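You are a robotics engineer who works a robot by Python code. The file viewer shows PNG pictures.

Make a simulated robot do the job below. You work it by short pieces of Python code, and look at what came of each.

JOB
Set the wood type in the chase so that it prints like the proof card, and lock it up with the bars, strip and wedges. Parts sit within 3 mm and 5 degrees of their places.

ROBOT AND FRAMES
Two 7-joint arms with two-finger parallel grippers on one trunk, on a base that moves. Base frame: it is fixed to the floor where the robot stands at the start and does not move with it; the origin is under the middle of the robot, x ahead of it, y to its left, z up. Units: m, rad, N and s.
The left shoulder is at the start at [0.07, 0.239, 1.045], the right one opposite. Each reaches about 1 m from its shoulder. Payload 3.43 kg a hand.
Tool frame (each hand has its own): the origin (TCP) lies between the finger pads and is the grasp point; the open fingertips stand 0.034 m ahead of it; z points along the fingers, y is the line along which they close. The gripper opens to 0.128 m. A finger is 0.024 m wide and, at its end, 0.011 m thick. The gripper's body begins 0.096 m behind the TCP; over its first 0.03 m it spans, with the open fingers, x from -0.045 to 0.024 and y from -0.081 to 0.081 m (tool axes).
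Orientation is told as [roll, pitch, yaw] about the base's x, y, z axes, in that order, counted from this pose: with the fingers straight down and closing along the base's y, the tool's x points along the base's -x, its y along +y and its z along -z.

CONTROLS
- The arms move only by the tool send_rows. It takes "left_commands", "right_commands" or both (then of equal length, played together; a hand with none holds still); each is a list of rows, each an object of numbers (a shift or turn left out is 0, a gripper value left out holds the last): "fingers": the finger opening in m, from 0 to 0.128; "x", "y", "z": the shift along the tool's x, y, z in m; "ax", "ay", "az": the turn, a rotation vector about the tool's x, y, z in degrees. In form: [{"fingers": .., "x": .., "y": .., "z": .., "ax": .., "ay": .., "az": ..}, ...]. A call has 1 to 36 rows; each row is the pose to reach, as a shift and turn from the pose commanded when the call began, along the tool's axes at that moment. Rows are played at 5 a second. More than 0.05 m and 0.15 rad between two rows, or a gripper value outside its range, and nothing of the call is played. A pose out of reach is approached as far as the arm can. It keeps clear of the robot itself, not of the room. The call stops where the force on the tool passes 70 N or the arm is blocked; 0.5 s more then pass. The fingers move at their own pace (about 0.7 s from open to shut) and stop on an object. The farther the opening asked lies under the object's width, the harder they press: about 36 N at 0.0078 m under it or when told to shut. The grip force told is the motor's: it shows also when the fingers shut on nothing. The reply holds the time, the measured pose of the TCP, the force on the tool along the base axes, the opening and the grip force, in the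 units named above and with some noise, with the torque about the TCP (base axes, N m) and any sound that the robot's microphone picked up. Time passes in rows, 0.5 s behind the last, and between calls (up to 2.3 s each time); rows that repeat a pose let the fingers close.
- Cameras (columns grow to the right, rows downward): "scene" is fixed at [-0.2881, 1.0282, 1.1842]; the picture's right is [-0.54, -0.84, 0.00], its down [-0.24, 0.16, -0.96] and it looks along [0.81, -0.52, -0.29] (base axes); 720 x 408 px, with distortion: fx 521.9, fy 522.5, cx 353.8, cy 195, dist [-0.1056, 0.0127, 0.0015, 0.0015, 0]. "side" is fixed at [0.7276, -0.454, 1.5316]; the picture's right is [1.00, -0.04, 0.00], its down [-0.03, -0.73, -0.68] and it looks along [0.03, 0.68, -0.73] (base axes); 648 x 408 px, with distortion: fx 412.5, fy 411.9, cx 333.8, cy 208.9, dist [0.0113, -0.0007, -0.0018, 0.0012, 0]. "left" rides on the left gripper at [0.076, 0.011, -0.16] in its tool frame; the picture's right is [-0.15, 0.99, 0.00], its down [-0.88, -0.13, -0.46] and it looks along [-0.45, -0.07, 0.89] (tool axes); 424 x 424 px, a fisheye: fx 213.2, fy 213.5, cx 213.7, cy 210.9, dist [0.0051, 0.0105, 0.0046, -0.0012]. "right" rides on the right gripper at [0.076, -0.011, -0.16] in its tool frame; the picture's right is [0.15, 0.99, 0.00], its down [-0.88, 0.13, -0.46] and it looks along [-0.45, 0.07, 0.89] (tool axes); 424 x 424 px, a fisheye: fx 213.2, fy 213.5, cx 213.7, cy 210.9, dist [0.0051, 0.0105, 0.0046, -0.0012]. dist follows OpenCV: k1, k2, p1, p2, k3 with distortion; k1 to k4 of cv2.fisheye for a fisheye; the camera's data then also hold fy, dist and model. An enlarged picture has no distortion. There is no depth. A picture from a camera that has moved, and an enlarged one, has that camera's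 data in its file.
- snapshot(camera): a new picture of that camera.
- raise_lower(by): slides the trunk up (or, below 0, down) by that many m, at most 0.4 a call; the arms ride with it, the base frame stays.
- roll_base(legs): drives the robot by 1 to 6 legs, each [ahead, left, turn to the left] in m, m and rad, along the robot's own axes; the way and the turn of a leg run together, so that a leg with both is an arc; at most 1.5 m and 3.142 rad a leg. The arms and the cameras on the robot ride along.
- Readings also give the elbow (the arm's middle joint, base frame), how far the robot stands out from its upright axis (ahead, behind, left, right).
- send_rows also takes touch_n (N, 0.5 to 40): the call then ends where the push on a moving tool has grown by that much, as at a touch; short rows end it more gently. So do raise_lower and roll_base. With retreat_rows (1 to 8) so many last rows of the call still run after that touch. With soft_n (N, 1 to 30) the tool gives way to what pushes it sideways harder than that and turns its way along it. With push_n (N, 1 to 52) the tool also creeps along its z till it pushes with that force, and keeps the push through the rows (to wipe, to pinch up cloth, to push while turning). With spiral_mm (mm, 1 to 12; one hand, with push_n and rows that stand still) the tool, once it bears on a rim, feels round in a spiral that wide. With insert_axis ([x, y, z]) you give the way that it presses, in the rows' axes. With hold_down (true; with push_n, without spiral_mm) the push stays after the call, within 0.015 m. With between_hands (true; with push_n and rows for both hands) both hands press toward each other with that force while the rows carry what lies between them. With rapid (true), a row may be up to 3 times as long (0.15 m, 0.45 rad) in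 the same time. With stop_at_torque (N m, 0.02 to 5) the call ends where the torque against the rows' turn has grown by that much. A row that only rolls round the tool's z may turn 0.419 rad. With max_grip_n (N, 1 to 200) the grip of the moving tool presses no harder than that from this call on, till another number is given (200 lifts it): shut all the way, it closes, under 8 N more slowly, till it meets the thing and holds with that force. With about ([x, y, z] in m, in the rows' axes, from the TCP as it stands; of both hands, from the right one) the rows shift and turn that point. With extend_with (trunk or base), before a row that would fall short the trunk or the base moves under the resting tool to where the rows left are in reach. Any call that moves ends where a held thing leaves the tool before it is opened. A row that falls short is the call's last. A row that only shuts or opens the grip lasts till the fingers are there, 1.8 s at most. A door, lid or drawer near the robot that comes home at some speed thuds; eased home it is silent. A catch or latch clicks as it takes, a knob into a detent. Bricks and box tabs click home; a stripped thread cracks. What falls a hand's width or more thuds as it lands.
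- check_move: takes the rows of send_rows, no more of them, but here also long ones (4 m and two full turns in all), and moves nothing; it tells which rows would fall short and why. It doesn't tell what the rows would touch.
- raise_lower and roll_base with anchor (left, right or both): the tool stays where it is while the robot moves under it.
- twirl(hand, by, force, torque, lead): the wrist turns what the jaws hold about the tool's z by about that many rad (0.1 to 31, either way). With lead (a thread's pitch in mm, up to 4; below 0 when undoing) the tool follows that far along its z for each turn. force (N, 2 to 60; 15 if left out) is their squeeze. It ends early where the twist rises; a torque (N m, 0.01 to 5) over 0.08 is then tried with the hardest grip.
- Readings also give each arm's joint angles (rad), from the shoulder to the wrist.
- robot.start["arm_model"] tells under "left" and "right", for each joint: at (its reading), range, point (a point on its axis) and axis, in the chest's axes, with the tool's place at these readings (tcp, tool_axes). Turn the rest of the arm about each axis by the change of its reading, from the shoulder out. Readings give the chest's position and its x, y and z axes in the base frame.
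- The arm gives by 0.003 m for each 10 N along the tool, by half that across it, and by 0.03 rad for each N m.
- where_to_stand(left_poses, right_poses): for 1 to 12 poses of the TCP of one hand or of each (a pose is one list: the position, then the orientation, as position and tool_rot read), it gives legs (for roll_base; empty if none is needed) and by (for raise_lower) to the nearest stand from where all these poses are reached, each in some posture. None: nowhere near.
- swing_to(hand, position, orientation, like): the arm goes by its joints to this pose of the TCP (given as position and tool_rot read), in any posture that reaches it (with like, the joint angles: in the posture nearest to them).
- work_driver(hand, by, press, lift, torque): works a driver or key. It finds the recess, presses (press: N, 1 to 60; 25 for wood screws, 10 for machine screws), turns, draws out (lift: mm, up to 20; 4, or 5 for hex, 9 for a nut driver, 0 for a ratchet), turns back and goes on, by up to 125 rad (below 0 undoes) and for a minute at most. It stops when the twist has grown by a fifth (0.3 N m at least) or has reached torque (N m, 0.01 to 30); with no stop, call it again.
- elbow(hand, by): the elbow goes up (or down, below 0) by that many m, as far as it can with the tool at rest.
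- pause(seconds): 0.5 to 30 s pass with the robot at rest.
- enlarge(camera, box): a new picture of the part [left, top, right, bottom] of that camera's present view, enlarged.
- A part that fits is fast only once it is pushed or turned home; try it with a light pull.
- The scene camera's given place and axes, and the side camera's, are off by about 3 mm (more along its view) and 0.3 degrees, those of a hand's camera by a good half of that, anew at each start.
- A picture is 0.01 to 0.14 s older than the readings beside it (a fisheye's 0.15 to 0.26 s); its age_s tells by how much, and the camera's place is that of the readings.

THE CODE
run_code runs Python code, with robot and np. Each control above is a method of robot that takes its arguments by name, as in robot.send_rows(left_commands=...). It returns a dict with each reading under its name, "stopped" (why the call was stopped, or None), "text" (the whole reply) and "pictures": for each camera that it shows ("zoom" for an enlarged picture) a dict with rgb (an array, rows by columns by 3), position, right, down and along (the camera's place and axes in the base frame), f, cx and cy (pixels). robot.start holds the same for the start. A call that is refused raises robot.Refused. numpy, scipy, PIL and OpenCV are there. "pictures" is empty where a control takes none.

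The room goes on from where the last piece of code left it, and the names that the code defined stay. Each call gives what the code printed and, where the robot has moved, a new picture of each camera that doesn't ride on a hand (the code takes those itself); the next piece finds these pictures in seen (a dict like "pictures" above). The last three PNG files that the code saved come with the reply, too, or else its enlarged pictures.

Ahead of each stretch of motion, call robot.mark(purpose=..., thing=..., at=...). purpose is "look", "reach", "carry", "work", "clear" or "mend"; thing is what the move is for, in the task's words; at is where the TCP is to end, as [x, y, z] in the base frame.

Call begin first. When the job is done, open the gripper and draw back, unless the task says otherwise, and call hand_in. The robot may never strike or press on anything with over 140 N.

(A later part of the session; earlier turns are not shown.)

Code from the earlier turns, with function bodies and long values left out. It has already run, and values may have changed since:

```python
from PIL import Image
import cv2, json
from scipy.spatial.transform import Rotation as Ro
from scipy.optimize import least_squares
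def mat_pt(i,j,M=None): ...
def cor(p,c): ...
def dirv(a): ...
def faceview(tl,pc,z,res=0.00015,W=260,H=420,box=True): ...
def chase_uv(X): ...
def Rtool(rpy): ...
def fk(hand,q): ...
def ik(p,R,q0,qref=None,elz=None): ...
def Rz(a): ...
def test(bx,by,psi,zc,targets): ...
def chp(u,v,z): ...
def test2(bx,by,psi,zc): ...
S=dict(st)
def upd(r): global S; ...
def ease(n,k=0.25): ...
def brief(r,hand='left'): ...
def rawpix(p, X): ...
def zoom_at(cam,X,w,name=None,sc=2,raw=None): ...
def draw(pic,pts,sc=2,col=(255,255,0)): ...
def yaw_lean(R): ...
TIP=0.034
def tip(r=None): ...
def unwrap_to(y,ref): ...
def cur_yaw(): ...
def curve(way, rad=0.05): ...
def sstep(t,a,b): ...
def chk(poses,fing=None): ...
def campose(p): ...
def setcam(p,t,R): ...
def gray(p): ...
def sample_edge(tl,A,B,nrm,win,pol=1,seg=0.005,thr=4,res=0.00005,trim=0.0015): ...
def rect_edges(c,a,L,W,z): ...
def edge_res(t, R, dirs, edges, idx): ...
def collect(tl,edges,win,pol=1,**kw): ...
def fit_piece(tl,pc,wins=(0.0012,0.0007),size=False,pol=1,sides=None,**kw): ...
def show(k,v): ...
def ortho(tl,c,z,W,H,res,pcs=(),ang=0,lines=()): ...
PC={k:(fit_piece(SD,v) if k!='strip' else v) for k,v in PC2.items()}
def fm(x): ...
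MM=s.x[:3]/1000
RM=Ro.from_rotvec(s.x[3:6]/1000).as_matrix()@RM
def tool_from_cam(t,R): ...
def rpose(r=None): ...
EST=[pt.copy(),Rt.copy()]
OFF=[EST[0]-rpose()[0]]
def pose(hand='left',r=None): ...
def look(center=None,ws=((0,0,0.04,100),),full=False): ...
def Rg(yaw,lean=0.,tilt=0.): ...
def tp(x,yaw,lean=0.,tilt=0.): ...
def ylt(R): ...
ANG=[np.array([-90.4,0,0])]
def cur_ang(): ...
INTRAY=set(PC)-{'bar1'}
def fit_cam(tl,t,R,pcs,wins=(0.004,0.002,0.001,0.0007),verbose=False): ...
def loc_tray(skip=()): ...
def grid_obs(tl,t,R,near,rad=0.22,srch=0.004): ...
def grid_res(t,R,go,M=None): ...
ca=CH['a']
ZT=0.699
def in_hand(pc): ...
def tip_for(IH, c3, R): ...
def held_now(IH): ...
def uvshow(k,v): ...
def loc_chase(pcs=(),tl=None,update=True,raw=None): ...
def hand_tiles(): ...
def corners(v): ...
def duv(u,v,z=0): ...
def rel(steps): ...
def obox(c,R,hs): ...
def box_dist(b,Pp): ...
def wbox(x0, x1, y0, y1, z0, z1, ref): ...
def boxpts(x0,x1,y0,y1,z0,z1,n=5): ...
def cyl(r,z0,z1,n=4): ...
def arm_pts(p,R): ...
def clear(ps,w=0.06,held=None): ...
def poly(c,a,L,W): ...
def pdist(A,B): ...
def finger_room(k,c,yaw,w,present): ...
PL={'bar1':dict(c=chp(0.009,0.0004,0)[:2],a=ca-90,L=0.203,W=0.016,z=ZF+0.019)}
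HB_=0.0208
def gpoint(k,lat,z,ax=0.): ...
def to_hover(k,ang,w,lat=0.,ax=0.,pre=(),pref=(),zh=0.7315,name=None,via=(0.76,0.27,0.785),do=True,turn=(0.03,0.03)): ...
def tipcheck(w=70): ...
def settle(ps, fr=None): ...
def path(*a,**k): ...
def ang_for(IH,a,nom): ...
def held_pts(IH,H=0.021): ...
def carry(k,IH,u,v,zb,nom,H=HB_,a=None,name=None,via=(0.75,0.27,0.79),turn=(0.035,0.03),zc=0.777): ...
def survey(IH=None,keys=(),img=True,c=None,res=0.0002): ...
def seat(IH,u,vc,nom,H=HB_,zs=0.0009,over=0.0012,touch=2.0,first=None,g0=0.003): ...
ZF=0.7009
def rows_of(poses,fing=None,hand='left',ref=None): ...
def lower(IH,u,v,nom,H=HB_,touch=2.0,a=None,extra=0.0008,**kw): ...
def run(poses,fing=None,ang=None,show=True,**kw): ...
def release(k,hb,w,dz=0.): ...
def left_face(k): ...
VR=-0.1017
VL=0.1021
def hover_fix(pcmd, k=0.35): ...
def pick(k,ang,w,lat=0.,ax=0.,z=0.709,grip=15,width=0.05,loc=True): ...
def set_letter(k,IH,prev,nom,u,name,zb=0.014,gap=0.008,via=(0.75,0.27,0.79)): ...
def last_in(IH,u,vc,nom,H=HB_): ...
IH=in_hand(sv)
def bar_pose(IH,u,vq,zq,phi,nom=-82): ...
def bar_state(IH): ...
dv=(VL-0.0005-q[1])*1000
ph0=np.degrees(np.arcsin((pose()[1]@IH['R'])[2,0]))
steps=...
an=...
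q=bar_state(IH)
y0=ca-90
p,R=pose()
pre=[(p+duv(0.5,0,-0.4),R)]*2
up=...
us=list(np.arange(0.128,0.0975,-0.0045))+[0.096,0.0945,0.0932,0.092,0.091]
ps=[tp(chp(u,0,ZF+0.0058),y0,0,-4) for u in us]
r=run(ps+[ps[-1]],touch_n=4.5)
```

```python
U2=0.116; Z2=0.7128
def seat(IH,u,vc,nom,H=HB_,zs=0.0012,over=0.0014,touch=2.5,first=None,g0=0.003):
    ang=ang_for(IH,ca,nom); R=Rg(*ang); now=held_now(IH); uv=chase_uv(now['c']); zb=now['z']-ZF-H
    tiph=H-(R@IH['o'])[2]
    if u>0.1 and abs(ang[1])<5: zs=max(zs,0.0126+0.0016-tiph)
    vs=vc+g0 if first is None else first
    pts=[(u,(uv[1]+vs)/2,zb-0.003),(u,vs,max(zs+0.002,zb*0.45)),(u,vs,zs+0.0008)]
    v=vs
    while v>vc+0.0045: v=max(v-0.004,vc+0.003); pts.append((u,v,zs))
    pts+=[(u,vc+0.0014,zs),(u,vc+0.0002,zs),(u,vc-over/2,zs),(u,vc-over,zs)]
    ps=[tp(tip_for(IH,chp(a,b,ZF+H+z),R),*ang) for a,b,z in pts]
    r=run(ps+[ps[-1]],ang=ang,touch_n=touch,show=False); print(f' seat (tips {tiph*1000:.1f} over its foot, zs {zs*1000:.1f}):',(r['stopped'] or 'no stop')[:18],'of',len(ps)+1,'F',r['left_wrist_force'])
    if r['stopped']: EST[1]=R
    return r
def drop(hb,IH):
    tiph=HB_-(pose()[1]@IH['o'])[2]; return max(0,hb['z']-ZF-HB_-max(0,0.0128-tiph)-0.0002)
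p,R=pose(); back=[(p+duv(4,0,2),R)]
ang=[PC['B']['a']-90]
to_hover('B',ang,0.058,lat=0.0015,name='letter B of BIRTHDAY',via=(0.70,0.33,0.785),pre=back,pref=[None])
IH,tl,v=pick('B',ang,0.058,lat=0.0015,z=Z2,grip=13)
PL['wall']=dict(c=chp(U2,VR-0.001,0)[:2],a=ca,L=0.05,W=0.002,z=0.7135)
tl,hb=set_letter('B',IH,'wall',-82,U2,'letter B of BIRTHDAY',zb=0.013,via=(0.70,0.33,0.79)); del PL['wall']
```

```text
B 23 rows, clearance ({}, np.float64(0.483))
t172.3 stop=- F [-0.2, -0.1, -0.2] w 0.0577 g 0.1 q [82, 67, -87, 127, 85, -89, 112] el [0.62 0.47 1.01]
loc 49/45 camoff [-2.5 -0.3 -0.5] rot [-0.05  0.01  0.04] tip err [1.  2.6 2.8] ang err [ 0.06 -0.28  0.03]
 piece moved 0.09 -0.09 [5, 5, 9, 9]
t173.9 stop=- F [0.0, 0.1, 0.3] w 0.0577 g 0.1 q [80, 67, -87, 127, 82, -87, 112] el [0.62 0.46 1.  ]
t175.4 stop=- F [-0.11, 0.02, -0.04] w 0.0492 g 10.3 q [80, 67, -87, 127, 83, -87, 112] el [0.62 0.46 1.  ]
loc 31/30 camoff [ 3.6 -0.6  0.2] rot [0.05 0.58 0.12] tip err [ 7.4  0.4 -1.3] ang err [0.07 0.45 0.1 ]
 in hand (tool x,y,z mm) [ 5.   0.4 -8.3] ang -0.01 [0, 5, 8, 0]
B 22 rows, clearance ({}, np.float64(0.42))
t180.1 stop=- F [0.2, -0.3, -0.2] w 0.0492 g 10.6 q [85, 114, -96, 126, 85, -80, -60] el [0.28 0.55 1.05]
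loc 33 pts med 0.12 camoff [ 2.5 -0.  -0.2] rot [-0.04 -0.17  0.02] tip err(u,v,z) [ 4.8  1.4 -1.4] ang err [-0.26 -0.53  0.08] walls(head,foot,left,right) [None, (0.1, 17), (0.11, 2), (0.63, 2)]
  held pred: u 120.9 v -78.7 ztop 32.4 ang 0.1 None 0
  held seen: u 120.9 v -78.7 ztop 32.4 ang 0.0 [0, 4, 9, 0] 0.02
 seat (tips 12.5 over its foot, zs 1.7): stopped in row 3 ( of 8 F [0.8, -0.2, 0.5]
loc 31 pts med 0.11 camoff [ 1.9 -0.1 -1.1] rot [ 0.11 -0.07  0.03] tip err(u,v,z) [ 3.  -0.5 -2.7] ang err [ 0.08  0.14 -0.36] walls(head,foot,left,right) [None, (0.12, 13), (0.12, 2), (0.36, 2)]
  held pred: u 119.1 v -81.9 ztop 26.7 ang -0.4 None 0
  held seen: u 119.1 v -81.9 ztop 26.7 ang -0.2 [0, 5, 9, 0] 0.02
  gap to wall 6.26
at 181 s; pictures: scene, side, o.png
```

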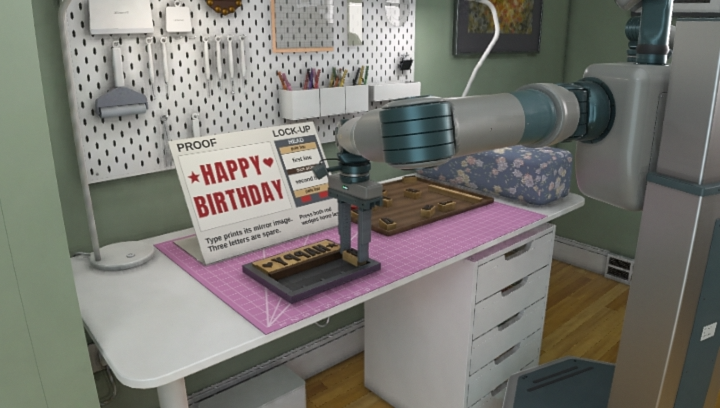

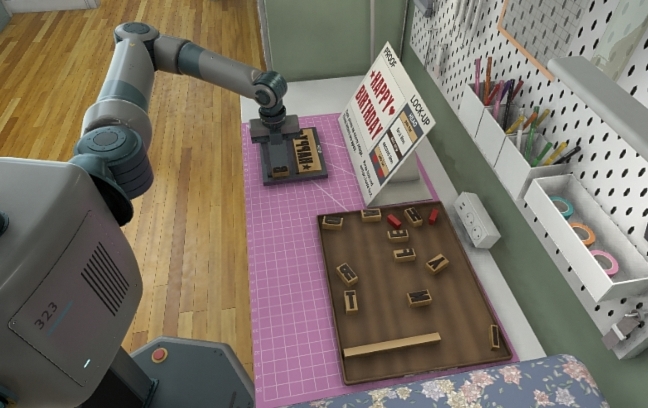

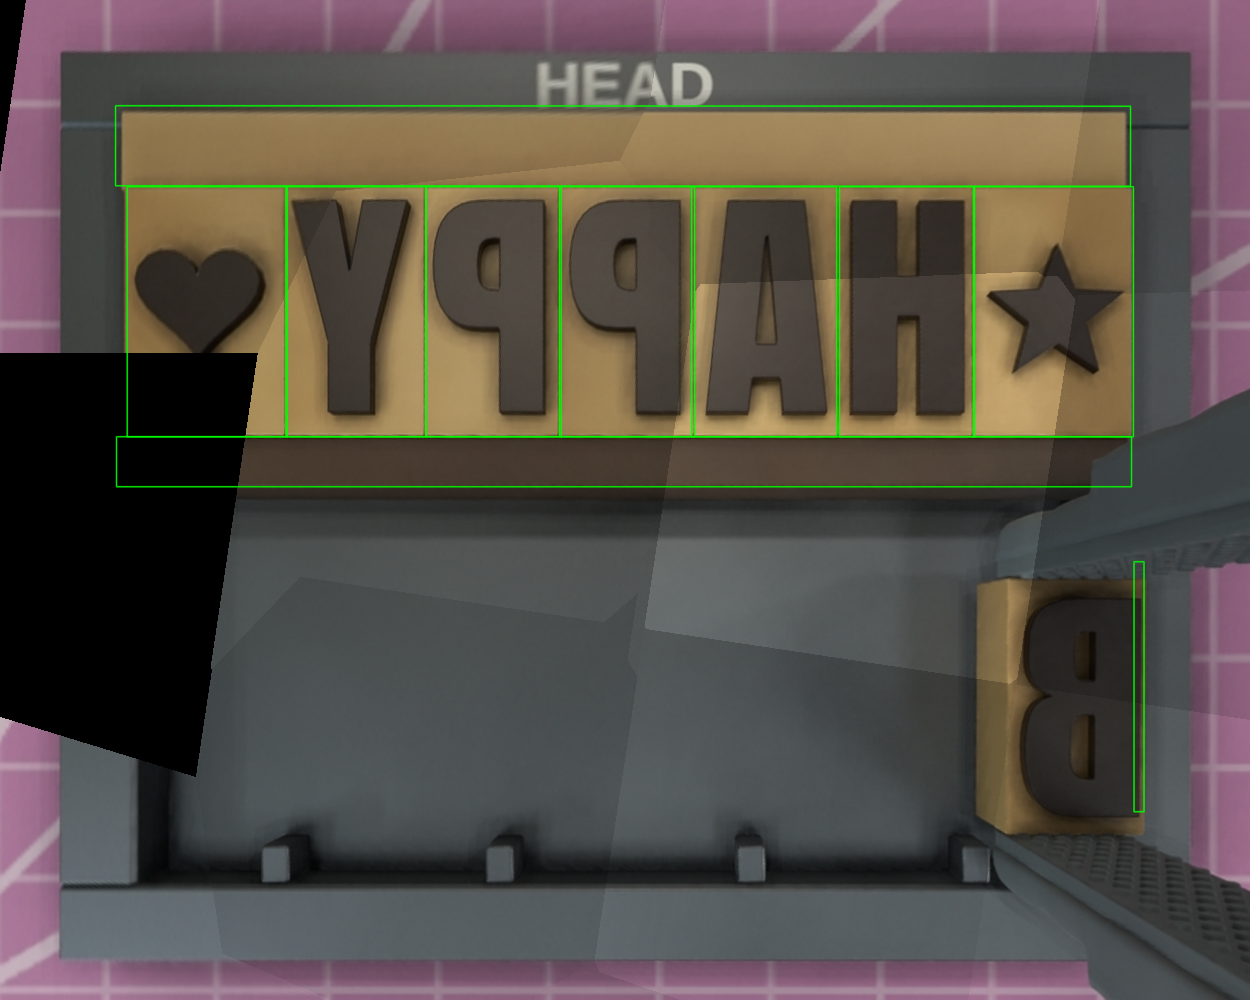

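```python
TRAY=np.array([[0.7137,0.2808],[0.7630,-0.1585],[1.118,-0.115],[1.06,0.325]],np.float32)
def cam_guess(tl):
    t,R=campose(tl[0]); return t+(R@RM.T)@[0.0005,0.002,0]+[-0.0003,-0.0013,0],R
def loc_tray(skip=(),near_est=False):
    tl=hand_tiles(); t0,R0c=campose(tl[0]); t,R=cam_guess(tl)
    if near_est: t=(t+EST[0]+EST[1]@MM)/2
    tg=t.copy(); pt_,_=tool_from_cam(t,R)
    pcs=[PC[k] for k in INTRAY if k not in skip and np.linalg.norm(PC[k]['c']-pt_[:2])<0.24]
    ed=[e for v in pcs for e in rect_edges(v['c'],v['a'],v['L'],v['W'],v['z'])]; go=[]
    for it,(srch,win) in enumerate(((0.006,0.003),(0.002,0.0015),(0,0.0008))):
        if srch: go=[g for g in grid_obs(tl,t,R,pt_,srch=srch,rad=0.25) if cv2.pointPolygonTest(TRAY,tuple(map(float,mat_pt(g[0],g[1])[:2])),True)<-0.02]
        w0=Ro.from_matrix(R@R0c.T).as_rotvec()*200; tlc=[setcam(q,t,R) for q in tl]
        dirs,idx=collect(tlc,ed,win,1,seg=0.008) if ed else (np.zeros((0,3)),np.zeros(0,int))
        def f(x):
            tt=t+x[:3]/1000;RR=Ro.from_rotvec(x[3:]/200).as_matrix()@R
            r=[(x[3:]+w0)*0.5,(x[:3]+(t-tg)*1000)*0.08]
            if go: r.append(grid_res(tt+[0,0,0.0003],RR,go)*0.6)
            if len(idx): r.append(edge_res(tt,RR,dirs,ed,idx)*1000)
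            return np.concatenate(r)
        s=least_squares(f,np.zeros(6),loss='cauchy',f_scale=[1.0,0.3,0.2][it])
        t=t+s.x[:3]/1000;R=Ro.from_rotvec(s.x[3:]/200).as_matrix()@R
    p,Rt=tool_from_cam(t,R); ni=int((abs(edge_res(t,R,dirs,ed,idx))<0.00025).sum()) if len(idx) else 0
    print(f'loc {len(go)} grid, {ni}/{len(idx)} edge; vs guess {((t-tg)*1000).round(1)} rot {np.degrees(Ro.from_matrix(R@R0c.T).as_rotvec()).round(2)} tip err {((p+Rt[:,2]*TIP-tip())*1000).round(1)}')
    assert np.abs(t-tg).max()<0.004
    EST[0],EST[1]=p,Rt; OFF[0]=p-rpose()[0]
    return [setcam(q,t,R) for q in tl]
def pick(k,ang,w,lat=0.,ax=0.,z=0.709,grip=15,width=0.05,loc=True):
    if loc:
        pc=EST[0].copy(); tl=loc_tray(); hover_fix(pc)
        v=fit_piece(tl,PC[k]); d=np.linalg.norm(v['c']-PC[k]['c']); print(' piece moved',round(d*1000,2),round(v['a']-PC[k]['a'],2),v['n'])
        assert d<0.001
    g=gpoint(k,lat,z,ax); t0=tip(); n=max(3,int((t0[2]-z)/0.006))
    pts=[np.r_[g[:2],t0[2]-0.002]]+[np.r_[g[:2],t0[2]-0.002+(z-t0[2]+0.002)*s] for s in ease(n)]
    ps=[tp(q,*ang) for q in pts]
    r=run(ps+[ps[-1]],ang=ang,touch_n=4); assert not r['stopped']
    r=run([pose()],0.0,max_grip_n=grip); assert abs(r['left_grip_width']-width)<0.003
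    INTRAY.discard(k); t1=tip(); tl=loc_tray(near_est=True); assert np.abs(tip()-t1).max()<0.0035
    v=fit_piece(tl,dict(PC[k],c=PC[k]['c']+dirv(ang[0]+90)[:2]*((tip()[:2]-PC[k]['c'])@dirv(ang[0]+90)[:2])),wins=(0.0012,0.0007))
    IH=in_hand(v); print(' in hand (tool x,y,z mm)',(IH['o']*1000).round(1),'ang',round(v['a']-PC[k]['a'],2),v['n'])
    return IH,tl,v
IH['o'][0]=-0.0015; IH['o'][2]=-0.007; IH['R']=Rg(-90).T
tl=loc_chase()
for dz in (0,0.001,-0.001):
    pr=held_now(IH); pr['z']+=dz; hb=fit_piece(tl,pr,wins=(0.002,0.001,0.0007),size=True); uvshow('held',hb); print(hb['L'],hb['W'])
e1c=cor(zoom_at('side',np.r_[hb['c'],0.72],60),'side'); hs=fit_piece([e1c],held_now(IH),wins=(0.002,0.001,0.0007)); uvshow('side',hs)
Image.fromarray(draw(e1c,corners(held_now(IH)))).save('e1.png')
```

```text
loc 32 pts med 0.12 camoff [ 2.   0.  -1.1] rot [ 0.1  -0.06  0.03] tip err(u,v,z) [-0.  0. -0.] ang err [-0.01  0.01 -0.  ] walls(head,foot,left,right) [None, (0.08, 13), (0.13, 2), (0.37, 3)]
held: u 119.8 v -88.2 ztop 25.4 ang -0.5 [3, 4, 9, 9] 0.03
0.04924920187256243 0.027171330795346574
held: u 119.7 v -87.8 ztop 26.4 ang -0.5 [3, 4, 9, 9] 0.03
0.04898053149162143 0.027024228946997603
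held: u 119.8 v -88.6 ztop 24.4 ang -0.5 [3, 4, 9, 9] 0.03
0.049517797593006126 0.02731844762997906
side: u 120.1 v -87.8 ztop 25.4 ang 0.5 [2, 0, 0, 2] 0.07
at 181 s; pictures: e1.png
```

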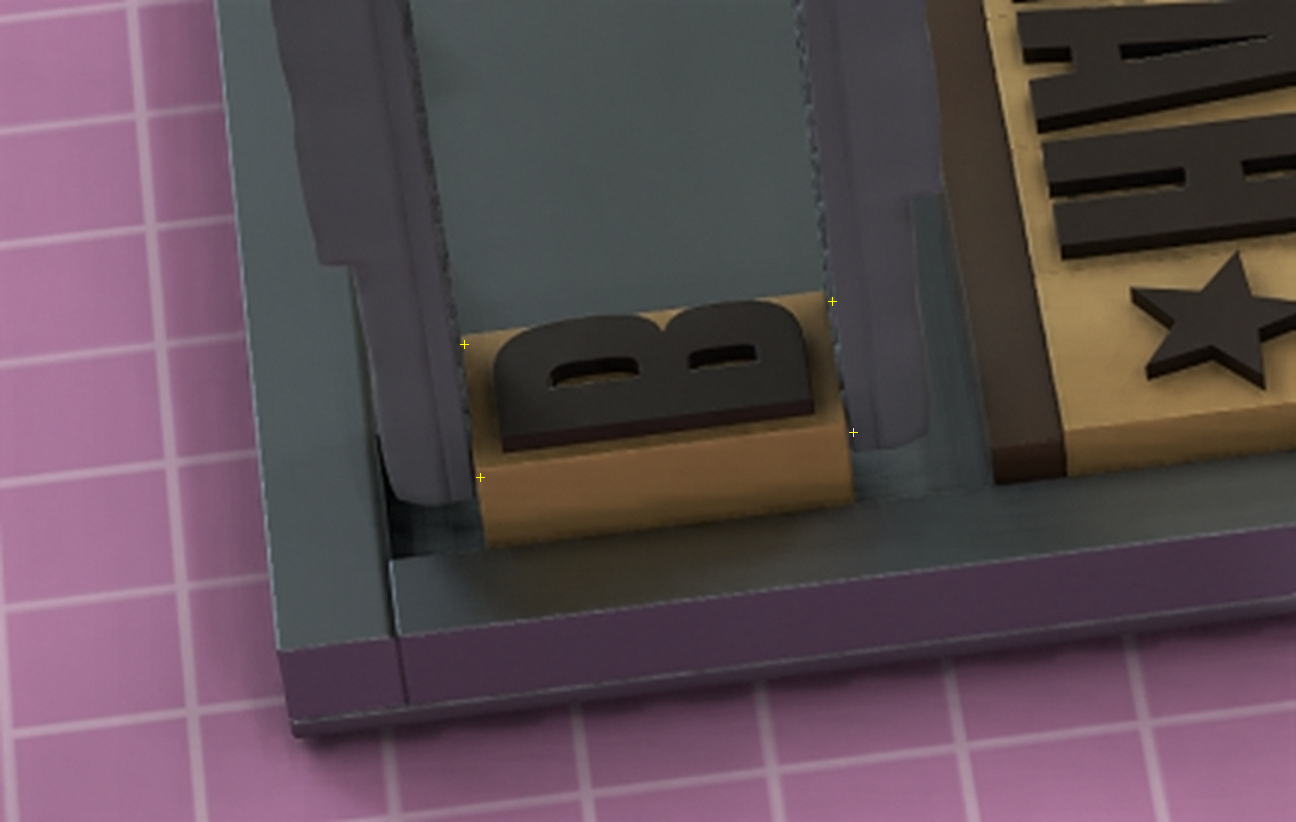

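```python
IH['o'][2]=-0.008; IH['o'][0]=-0.0013
lower(IH,U2+0.0003,-0.0877,[-82],touch=3,extra=0.0003)
tl,hb=survey(IH,img=False)
LI=15; ang=[PC['I']['a']-90,LI]
# with the lean, the finger's right corner is 11.6 mm right of and 3.1 mm above the tip's middle
latI=0.0116-0.0065+0.0028; zI=ZT+0.0115
g=gpoint('I',latI,zI); print(finger_room('I',g,ang[0],0.058,INTRAY),clear([tp(g+[0,0,dz],*ang) for dz in(0,0.03,0.06)]))
to_hover('I',ang,0.058,lat=latI,zh=0.730,name='letter I of BIRTHDAY',via=(0.76,0.22,0.785),**release('B',dict(hb,a=ca),0.055,drop(hb,IH)))
pc=EST[0].copy(); tl=loc_tray(); hover_fix(pc); v=fit_piece(tl,PC['I']); show('I',v); show('was',PC['I'])
tipcheck()
```

```text
lower: no stop of 5 F [0.0, 0.0, 0.0]
loc 31 pts med 0.09 camoff [ 2.4 -1.8  0.2] rot [0.04 0.01 0.04] tip err(u,v,z) [-0.6 -0.5  1.3] ang err [-0.11  0.13  0.23] walls(head,foot,left,right) [None, (0.09, 14), (-0.05, 3), (0.09, 4)]
  held pred: u 115.6 v -88.2 ztop 21.8 ang 0.2 None 0
  held seen: u 115.8 v -87.7 ztop 21.8 ang 0.2 [0, 4, 9, 9] 0.04
[(np.float64(104.1), 'bar2'), (np.float64(90.3), 'bar2')] ({'cover': (0.05, 0), 'tape': (0.048, 2)}, np.float64(0.674))
I 24 rows, clearance ({'cover': (0.05, 19), 'tape': (0.051, 18)}, np.float64(0.672))
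t187.9 stop=- F [0.0, 0.8, -0.6] w 0.0585 g 0.1 q [85, 24, -88, 70, 75, -78, 44] el [0.78 0.2  1.01]
loc 0 grid, 70/73 edge; vs guess [-0.3 -0.4  0.4] rot [0.06 0.01 0.02] tip err [-3.2 -2.8  1.3]
I [ 1.0776 -0.0796] 77.4 50.0 13.0 [2, 2, 9, 2] 0.06
was [ 1.0776 -0.0797] 77.5 50.0 13.0 [2, 2, 9, 9] 0.02
at 188 s; pictures: scene, side, fs.png, fc.png
```

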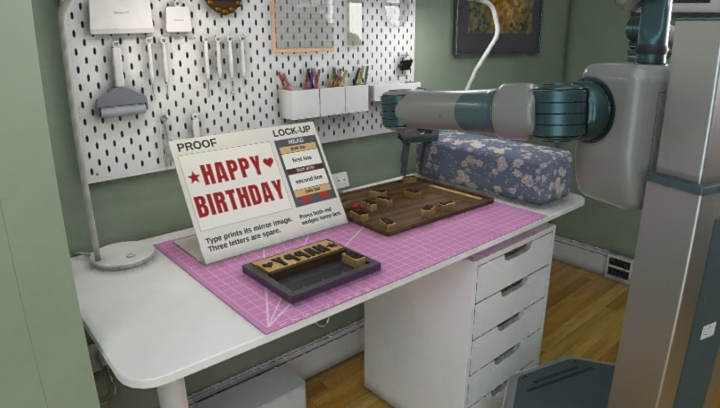

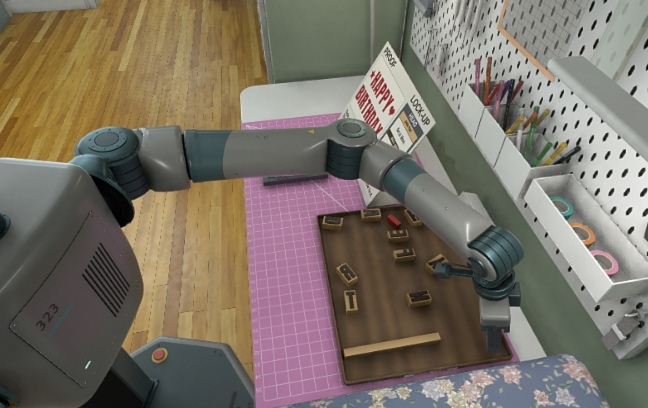

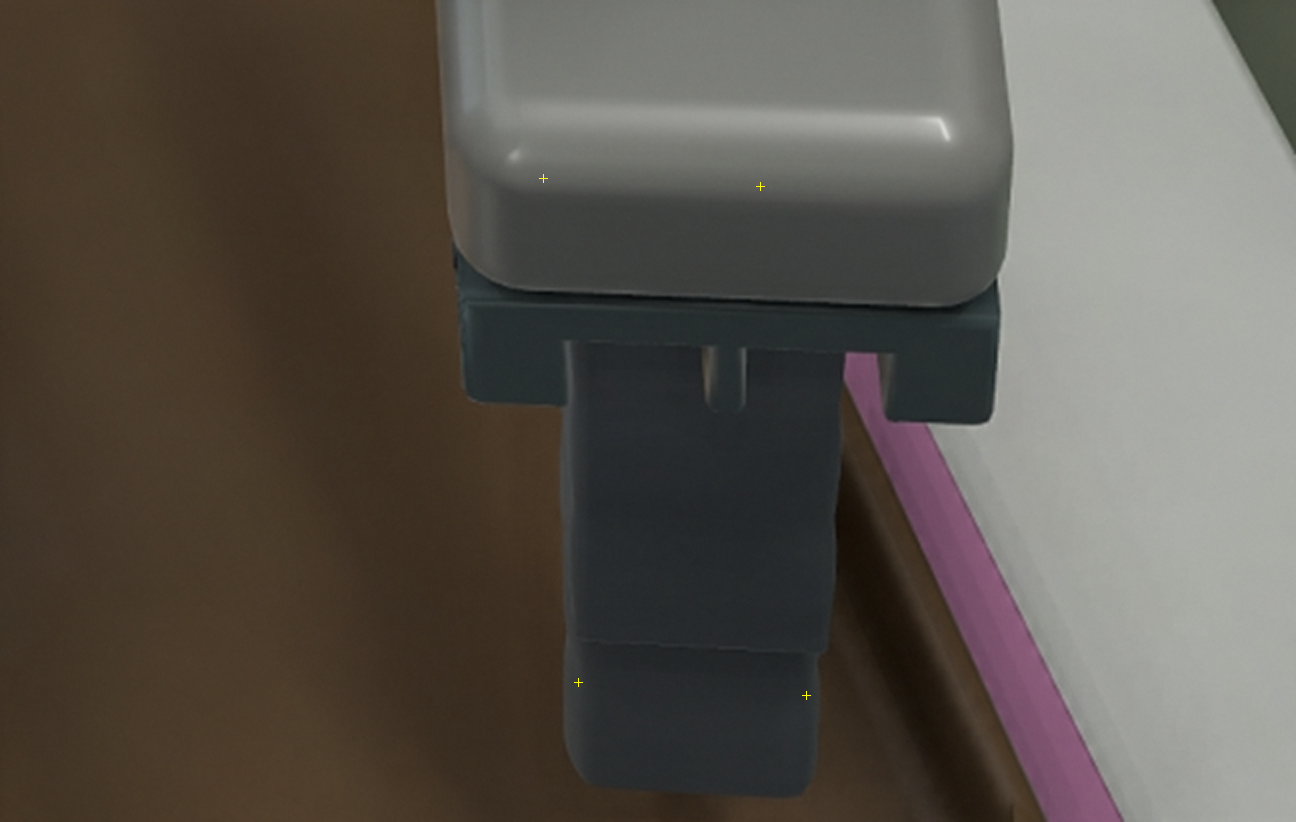

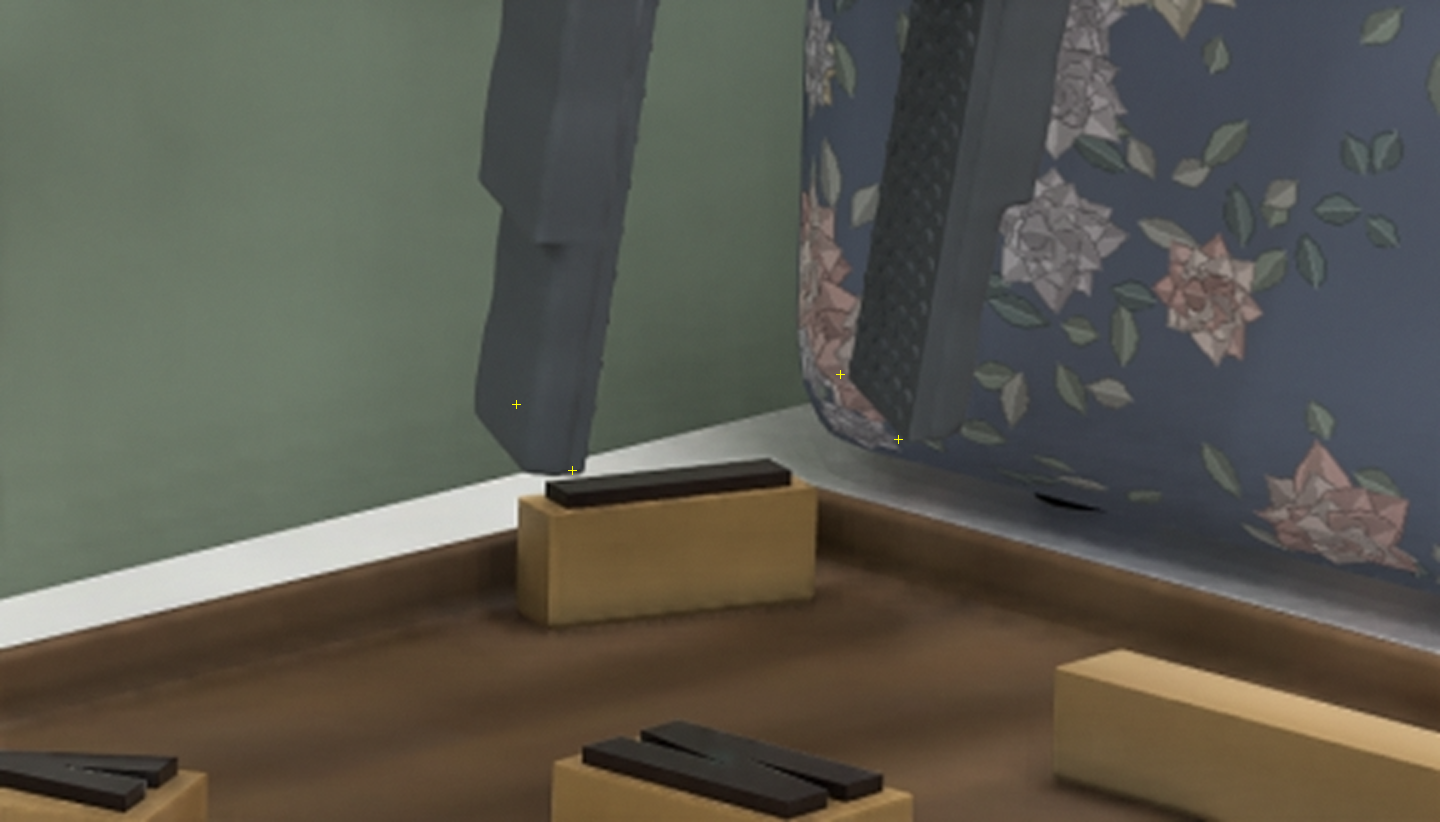

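```python
IH,tl,v=pick('I',ang,0.058,lat=latI-0.0005,z=zI,grip=12,loc=False)
Image.fromarray(ortho(tl,v['c'],0.7198,600,600,0.00015,[v])).save('o2.png')
print((pose()[1]@IH['o']*1000).round(1))
tl,hb=set_letter('I',IH,'B',[-82,15],U2-0.0005,'letter I of BIRTHDAY',zb=0.016,via=(0.74,0.22,0.79))
```

```text
t190.1 stop=- F [-0.7, 0.5, -1.3] w 0.0585 g 0.1 q [83, 24, -88, 69, 73, -76, 45] el [0.78 0.2  0.99]
t191.3 stop=- F [-0.1, 0.33, 0.02] w 0.0495 g 9.5 q [83, 24, -88, 69, 73, -76, 44] el [0.78 0.2  0.99]
loc 0 grid, 56/56 edge; vs guess [-1.1 -0.4 -0.7] rot [0.03 0.01 0.05] tip err [-1.   0.8 -1.1]
 in hand (tool x,y,z mm) [-11.   -0.2  -7.7] ang -0.23 [2, 1, 8, 2]
[ 8.4 -2.  10.4]
I 23 rows, clearance ({'cover': (0.051, 0), 'tape': (0.052, 1)}, np.float64(0.671))
t196.8 stop=- F [-0.1, 0.9, 0.3] w 0.0495 g 9.1 q [85, 117, -97, 110, 104, -76, -82] el [0.27 0.54 1.05]
loc 39 pts med 0.11 camoff [ 1.   0.2 -0.5] rot [-0.01  0.02  0.06] tip err(u,v,z) [-1.1  0.4  0.5] ang err [-0.16 -0.11  0.03] walls(head,foot,left,right) [None, (0.13, 15), (0.26, 10), (-0.12, 2)]
  held pred: u 114.4 v -59.3 ztop 37.3 ang 0.0 None 0
  held seen: u 114.4 v -60.0 ztop 37.3 ang -0.3 [1, 2, 0, 5] 0.08
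 seat (tips 10.4 over its foot, zs 1.2): stopped in row 8 ( of 8 F [-0.3, 1.4, 0.2]
loc 29 pts med 0.10 camoff [ 2.  -1.1 -0.9] rot [0.09 0.02 0.01] tip err(u,v,z) [-1.4 -1.1  0.6] ang err [-0.06 -0.05 -0.09] walls(head,foot,left,right) [None, (-0.02, 15), (-0.06, 6), (0.0, 2)]
  held pred: u 115.1 v -68.1 ztop 21.3 ang -0.1 None 0
  held seen: u 115.1 v -68.0 ztop 21.3 ang 0.0 [1, 2, 4, 0] 0.09
  gap to B -0.27
at 199 s; pictures: scene, side, o2.png, o.png
```

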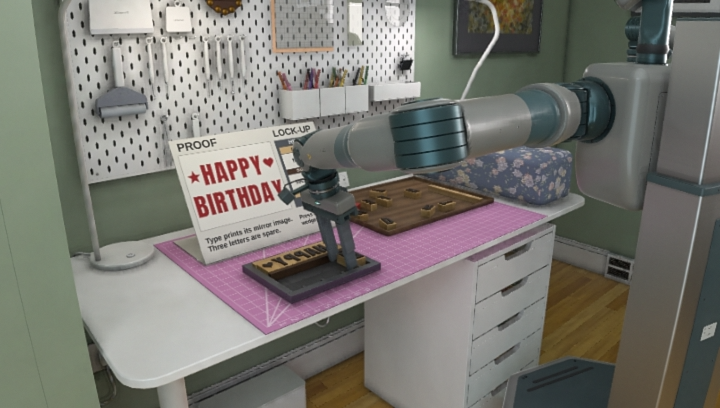

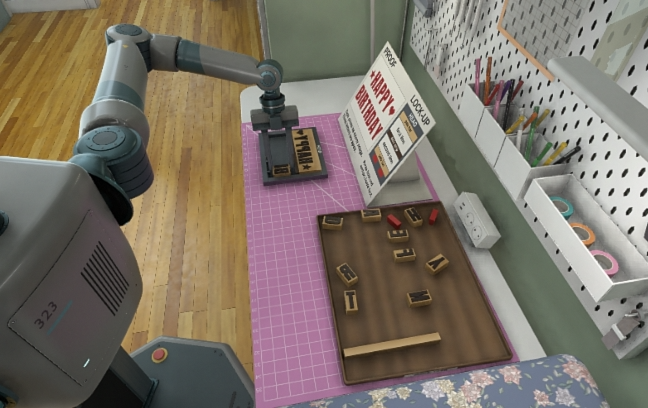

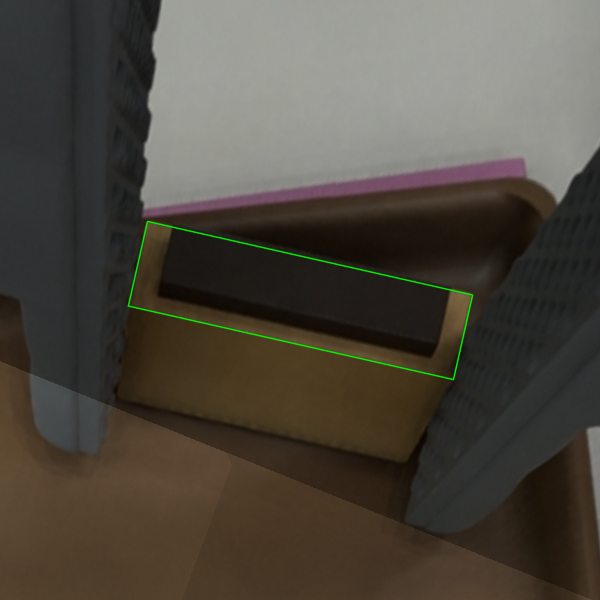

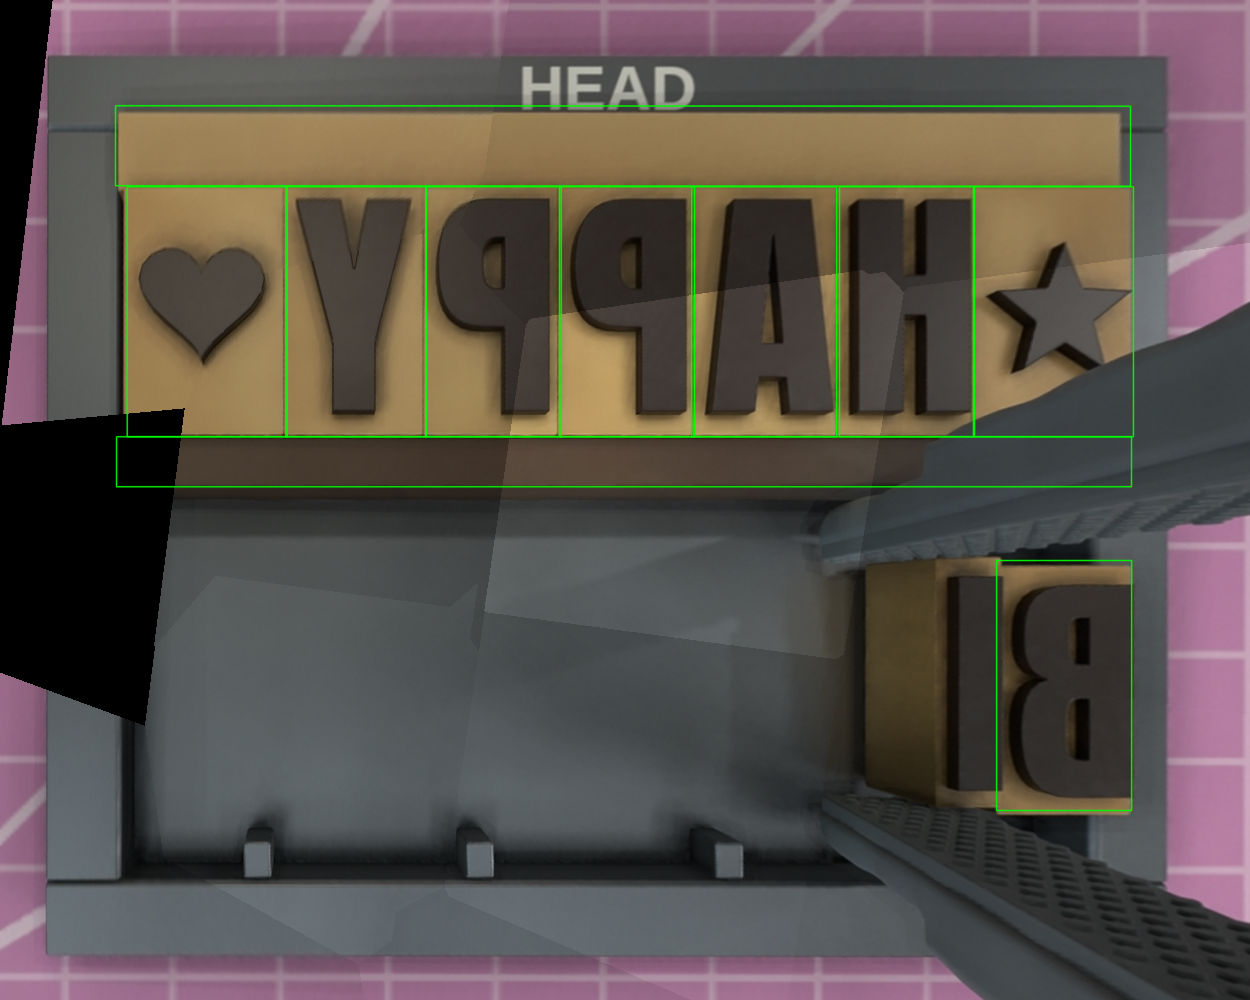

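```python
ang=[PC['R']['a']-90]
to_hover('R',ang,0.058,lat=0.0018,name='letter R of BIRTHDAY',via=(0.70,0.30,0.785),**release('I',dict(hb,a=ca),0.0542,0.0003))
IH,tl,v=pick('R',ang,0.058,lat=0.0018,z=Z2+0.0003,grip=13)
tl,hb=set_letter('R',IH,'I',-82,U2,'letter R of BIRTHDAY',zb=0.014,via=(0.70,0.30,0.79))
```

```text
R 22 rows, clearance ({}, np.float64(0.495))
t203.8 stop=- F [0.2, -0.2, 0.5] w 0.0585 g 0.0 q [80, 56, -85, 125, 84, -91, 109] el [0.68 0.41 1.  ]
loc 78 grid, 101/114 edge; vs guess [ 0.3 -1.1 -0.1] rot [ 0.02 -0.02  0.12] tip err [-0.  -0.5 -0.6]
 piece moved 0.12 -0.04 [5, 5, 8, 9]
t205.1 stop=- F [0.0, 0.5, 0.2] w 0.0585 g 0.0 q [78, 56, -85, 125, 82, -90, 109] el [0.67 0.41 0.99]
t206.6 stop=- F [0.17, 0.1, 0.18] w 0.0494 g 11.1 q [78, 56, -85, 124, 82, -90, 109] el [0.67 0.41 0.99]
loc 71 grid, 72/80 edge; vs guess [-0.8  0.1 -0.2] rot [0.09 0.04 0.07] tip err [-0.4  1.2 -0.5]
 in hand (tool x,y,z mm) [-1.7  0.2 -7.2] ang -0.07 [0, 4, 8, 9]
R 20 rows, clearance ({}, np.float64(0.454))
t211.2 stop=- F [-0.2, 0.9, 0.5] w 0.0494 g 10.6 q [81, 115, -93, 118, 89, -78, -69] el [0.28 0.54 1.06]
loc 30 pts med 0.08 camoff [ 0.9 -1.7 -0.1] rot [0.17 0.02 0.44] tip err(u,v,z) [-1.4  0.2 -2.9] ang err [-0.24  0.23  0.17] walls(head,foot,left,right) [None, (0.02, 15), (-0.04, 13), (0.1, 5)]
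  held pred: u 114.5 v -39.8 ztop 31.9 ang 0.2 None 0
  held seen: u 114.6 v -39.7 ztop 31.9 ang -0.3 [0, 5, 9, 5] 0.12
 seat (tips 13.6 over its foot, zs 1.2): stopped in row 8 ( of 8 F [-0.4, 2.2, -0.4]
loc 28 pts med 0.09 camoff [ 1.7  0.5 -0.3] rot [0.11 0.14 0.12] tip err(u,v,z) [ 0.1  0.7 -1.4] ang err [-0.16  0.32 -0.29] walls(head,foot,left,right) [None, (0.06, 15), (-0.13, 13), (0.02, 6)]
  held pred: u 113.6 v -48.4 ztop 21.8 ang -0.3 None 0
  held seen: u 113.6 v -48.5 ztop 21.8 ang -0.2 [0, 4, 9, 9] 0.03
  gap to I -0.47
at 213 s; pictures: scene, side, o.png
```

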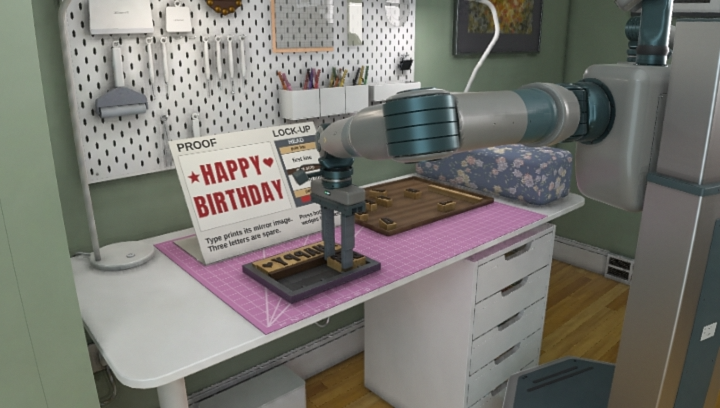

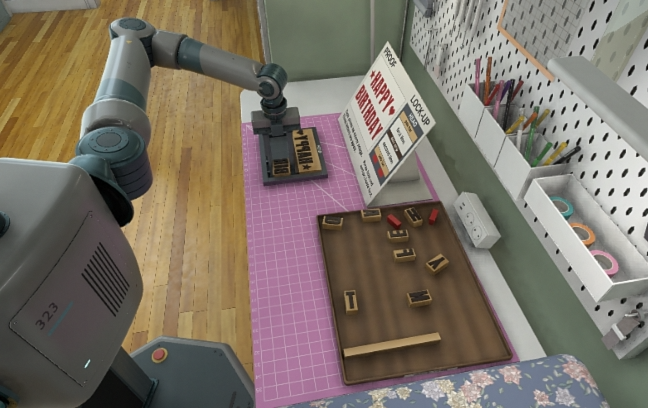

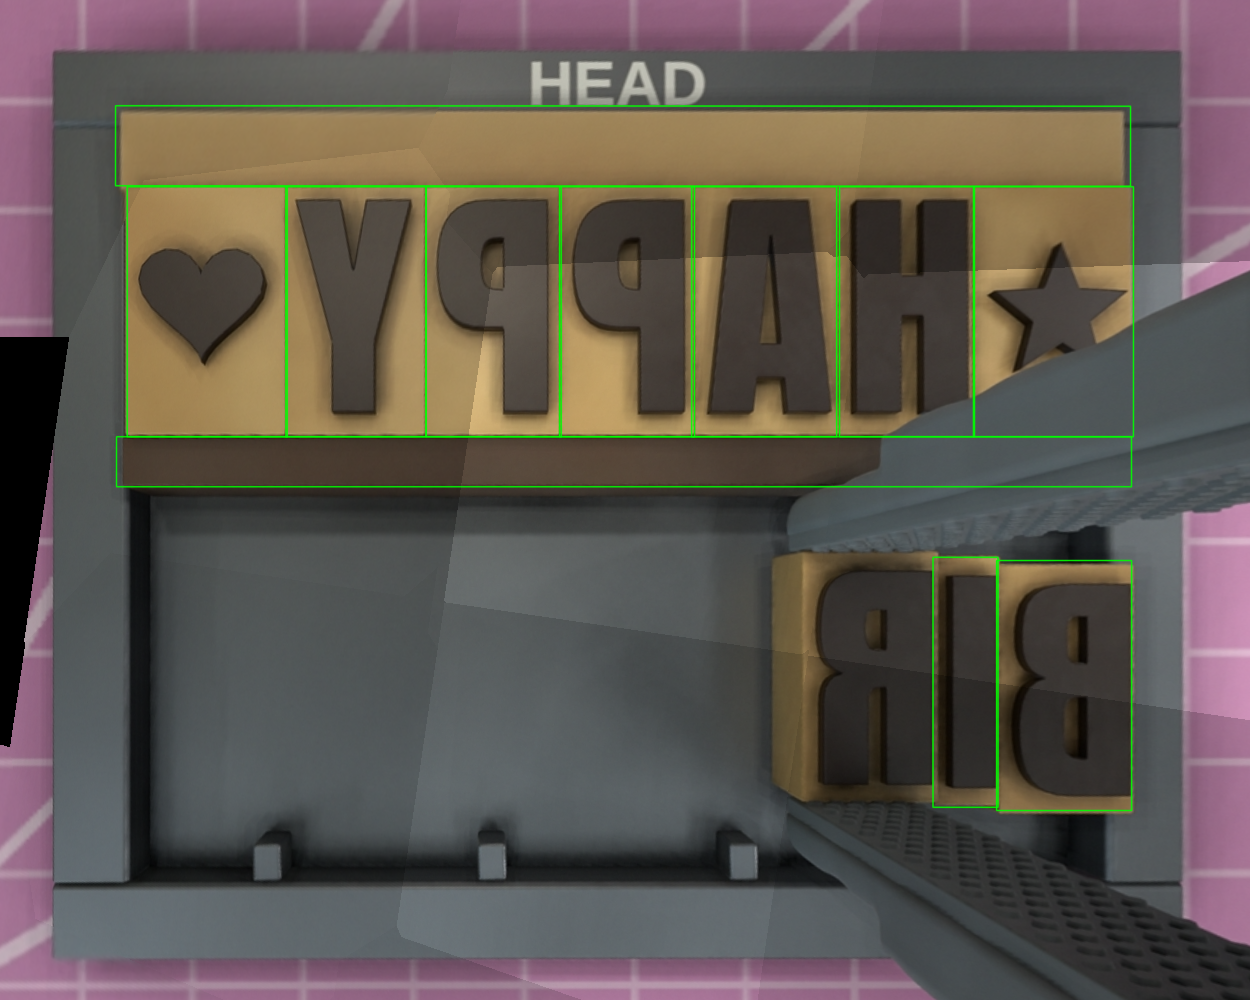

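```python
import inspect
tl,hb=survey(IH)
print(tip(), chase_uv(tip()), ANG, S['left_grip_width'])
for k in ['T','H1','D','A1','Y2']:
    print(k,PC[k]['a'])
print(finger_room('T',PC['T']['c'],PC['T']['a']-90,0.058,INTRAY))
```

```text
loc 27 pts med 0.09 camoff [ 1.7  0.4 -0.3] rot [0.12 0.13 0.12] tip err(u,v,z) [ 0. -0. -0.] ang err [ 0.01 -0.   -0.  ] walls(head,foot,left,right) [None, (0.06, 15), (-0.13, 13), (0.02, 6)]
  held pred: u 113.6 v -48.4 ztop 21.8 ang -0.3 None 0
  held seen: u 113.6 v -48.5 ztop 21.8 ang -0.2 [0, 4, 9, 9] 0.03
[0.60895229 0.49233648 0.71544405] [ 0.11380259 -0.04676489] [array([-81.79820486,   0.1770015 ,  -0.21042502])] 0.0494
T 92.62795682444188
H1 -71.05284555940004
D 169.1730519796592
A1 2.9702380876615626
Y2 -146.64076590871562
[(np.float64(117.0), 'N'), (np.float64(65.2), 'bar2')]
at 213 s; pictures: o.png
```

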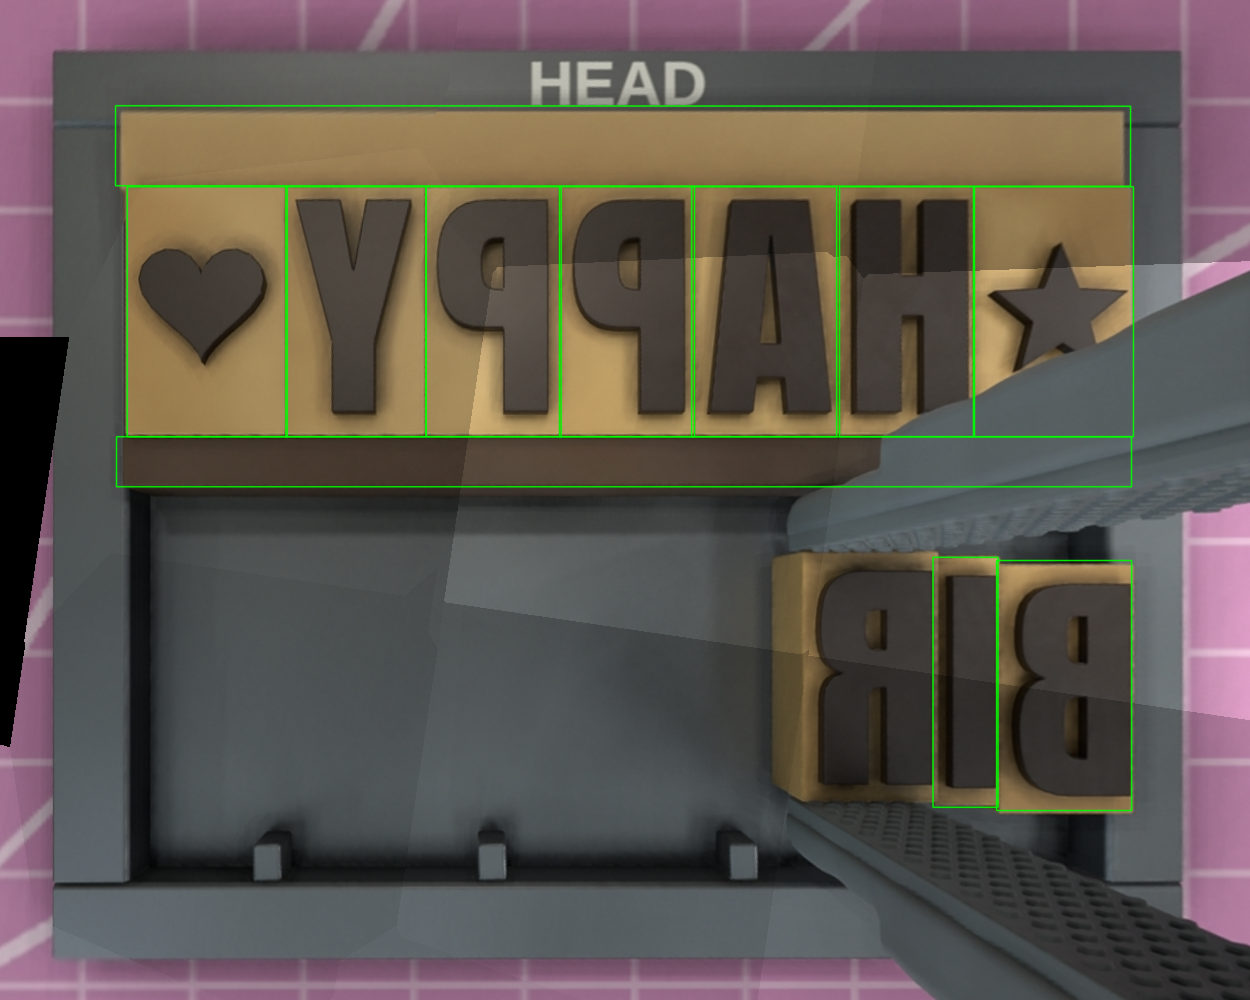

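```python
dz=drop(hb,IH); print(dz)
hb2=dict(hb,a=ca,c=hb['c']+duv(1.5,0)[:2])
PL['R']=dict(hb2,z=ZF+HB_); p=pose(); robot.mark(purpose='clear',thing='letter R',at=p[0].tolist())
q=(p[0]+duv(1.5,0,-dz*1000),p[1])
ang=[PC['T']['a']-90]
to_hover('T',ang,0.058,lat=0.0033,name='letter T',via=(0.70,0.28,0.785),pre=[q,q],pref=[None,0.054])
IH,tl,v=pick('T',ang,0.058,lat=0.0033,z=Z2,grip=13)
print(Z2,U2)
```

```text
0.000794390414185628
T 20 rows, clearance ({}, np.float64(0.45))
t217.9 stop=- F [1.2, 0.2, 0.4] w 0.058 g 0.0 q [79, 46, -83, 123, 83, -93, 88] el [0.72 0.35 0.98]
loc 64 grid, 45/46 edge; vs guess [-0.3 -0.6  0.3] rot [ 0.17 -0.04  0.07] tip err [-1.9 -1.   1.6]
 piece moved 0.18 -0.11 [4, 4, 9, 9]
t219.3 stop=- F [-0.5, 0.1, -0.3] w 0.058 g 0.0 q [78, 46, -84, 122, 81, -92, 88] el [0.72 0.35 0.98]
t220.9 stop=- F [0.12, 0.08, 0.18] w 0.0493 g 10.7 q [77, 46, -84, 122, 81, -92, 88] el [0.72 0.35 0.97]
loc 63 grid, 29/31 edge; vs guess [-0.8  0.  -0.7] rot [-0.   -0.21 -0.07] tip err [-0.2  0.6  0. ]
 in hand (tool x,y,z mm) [-3.5 -0.5 -7. ] ang 0.27 [4, 0, 8, 9]
0.7128 0.116
at 221 s; pictures: scene, side, 1050_zoom.png, 1051_zoom.png, 1052_zoom.png
```

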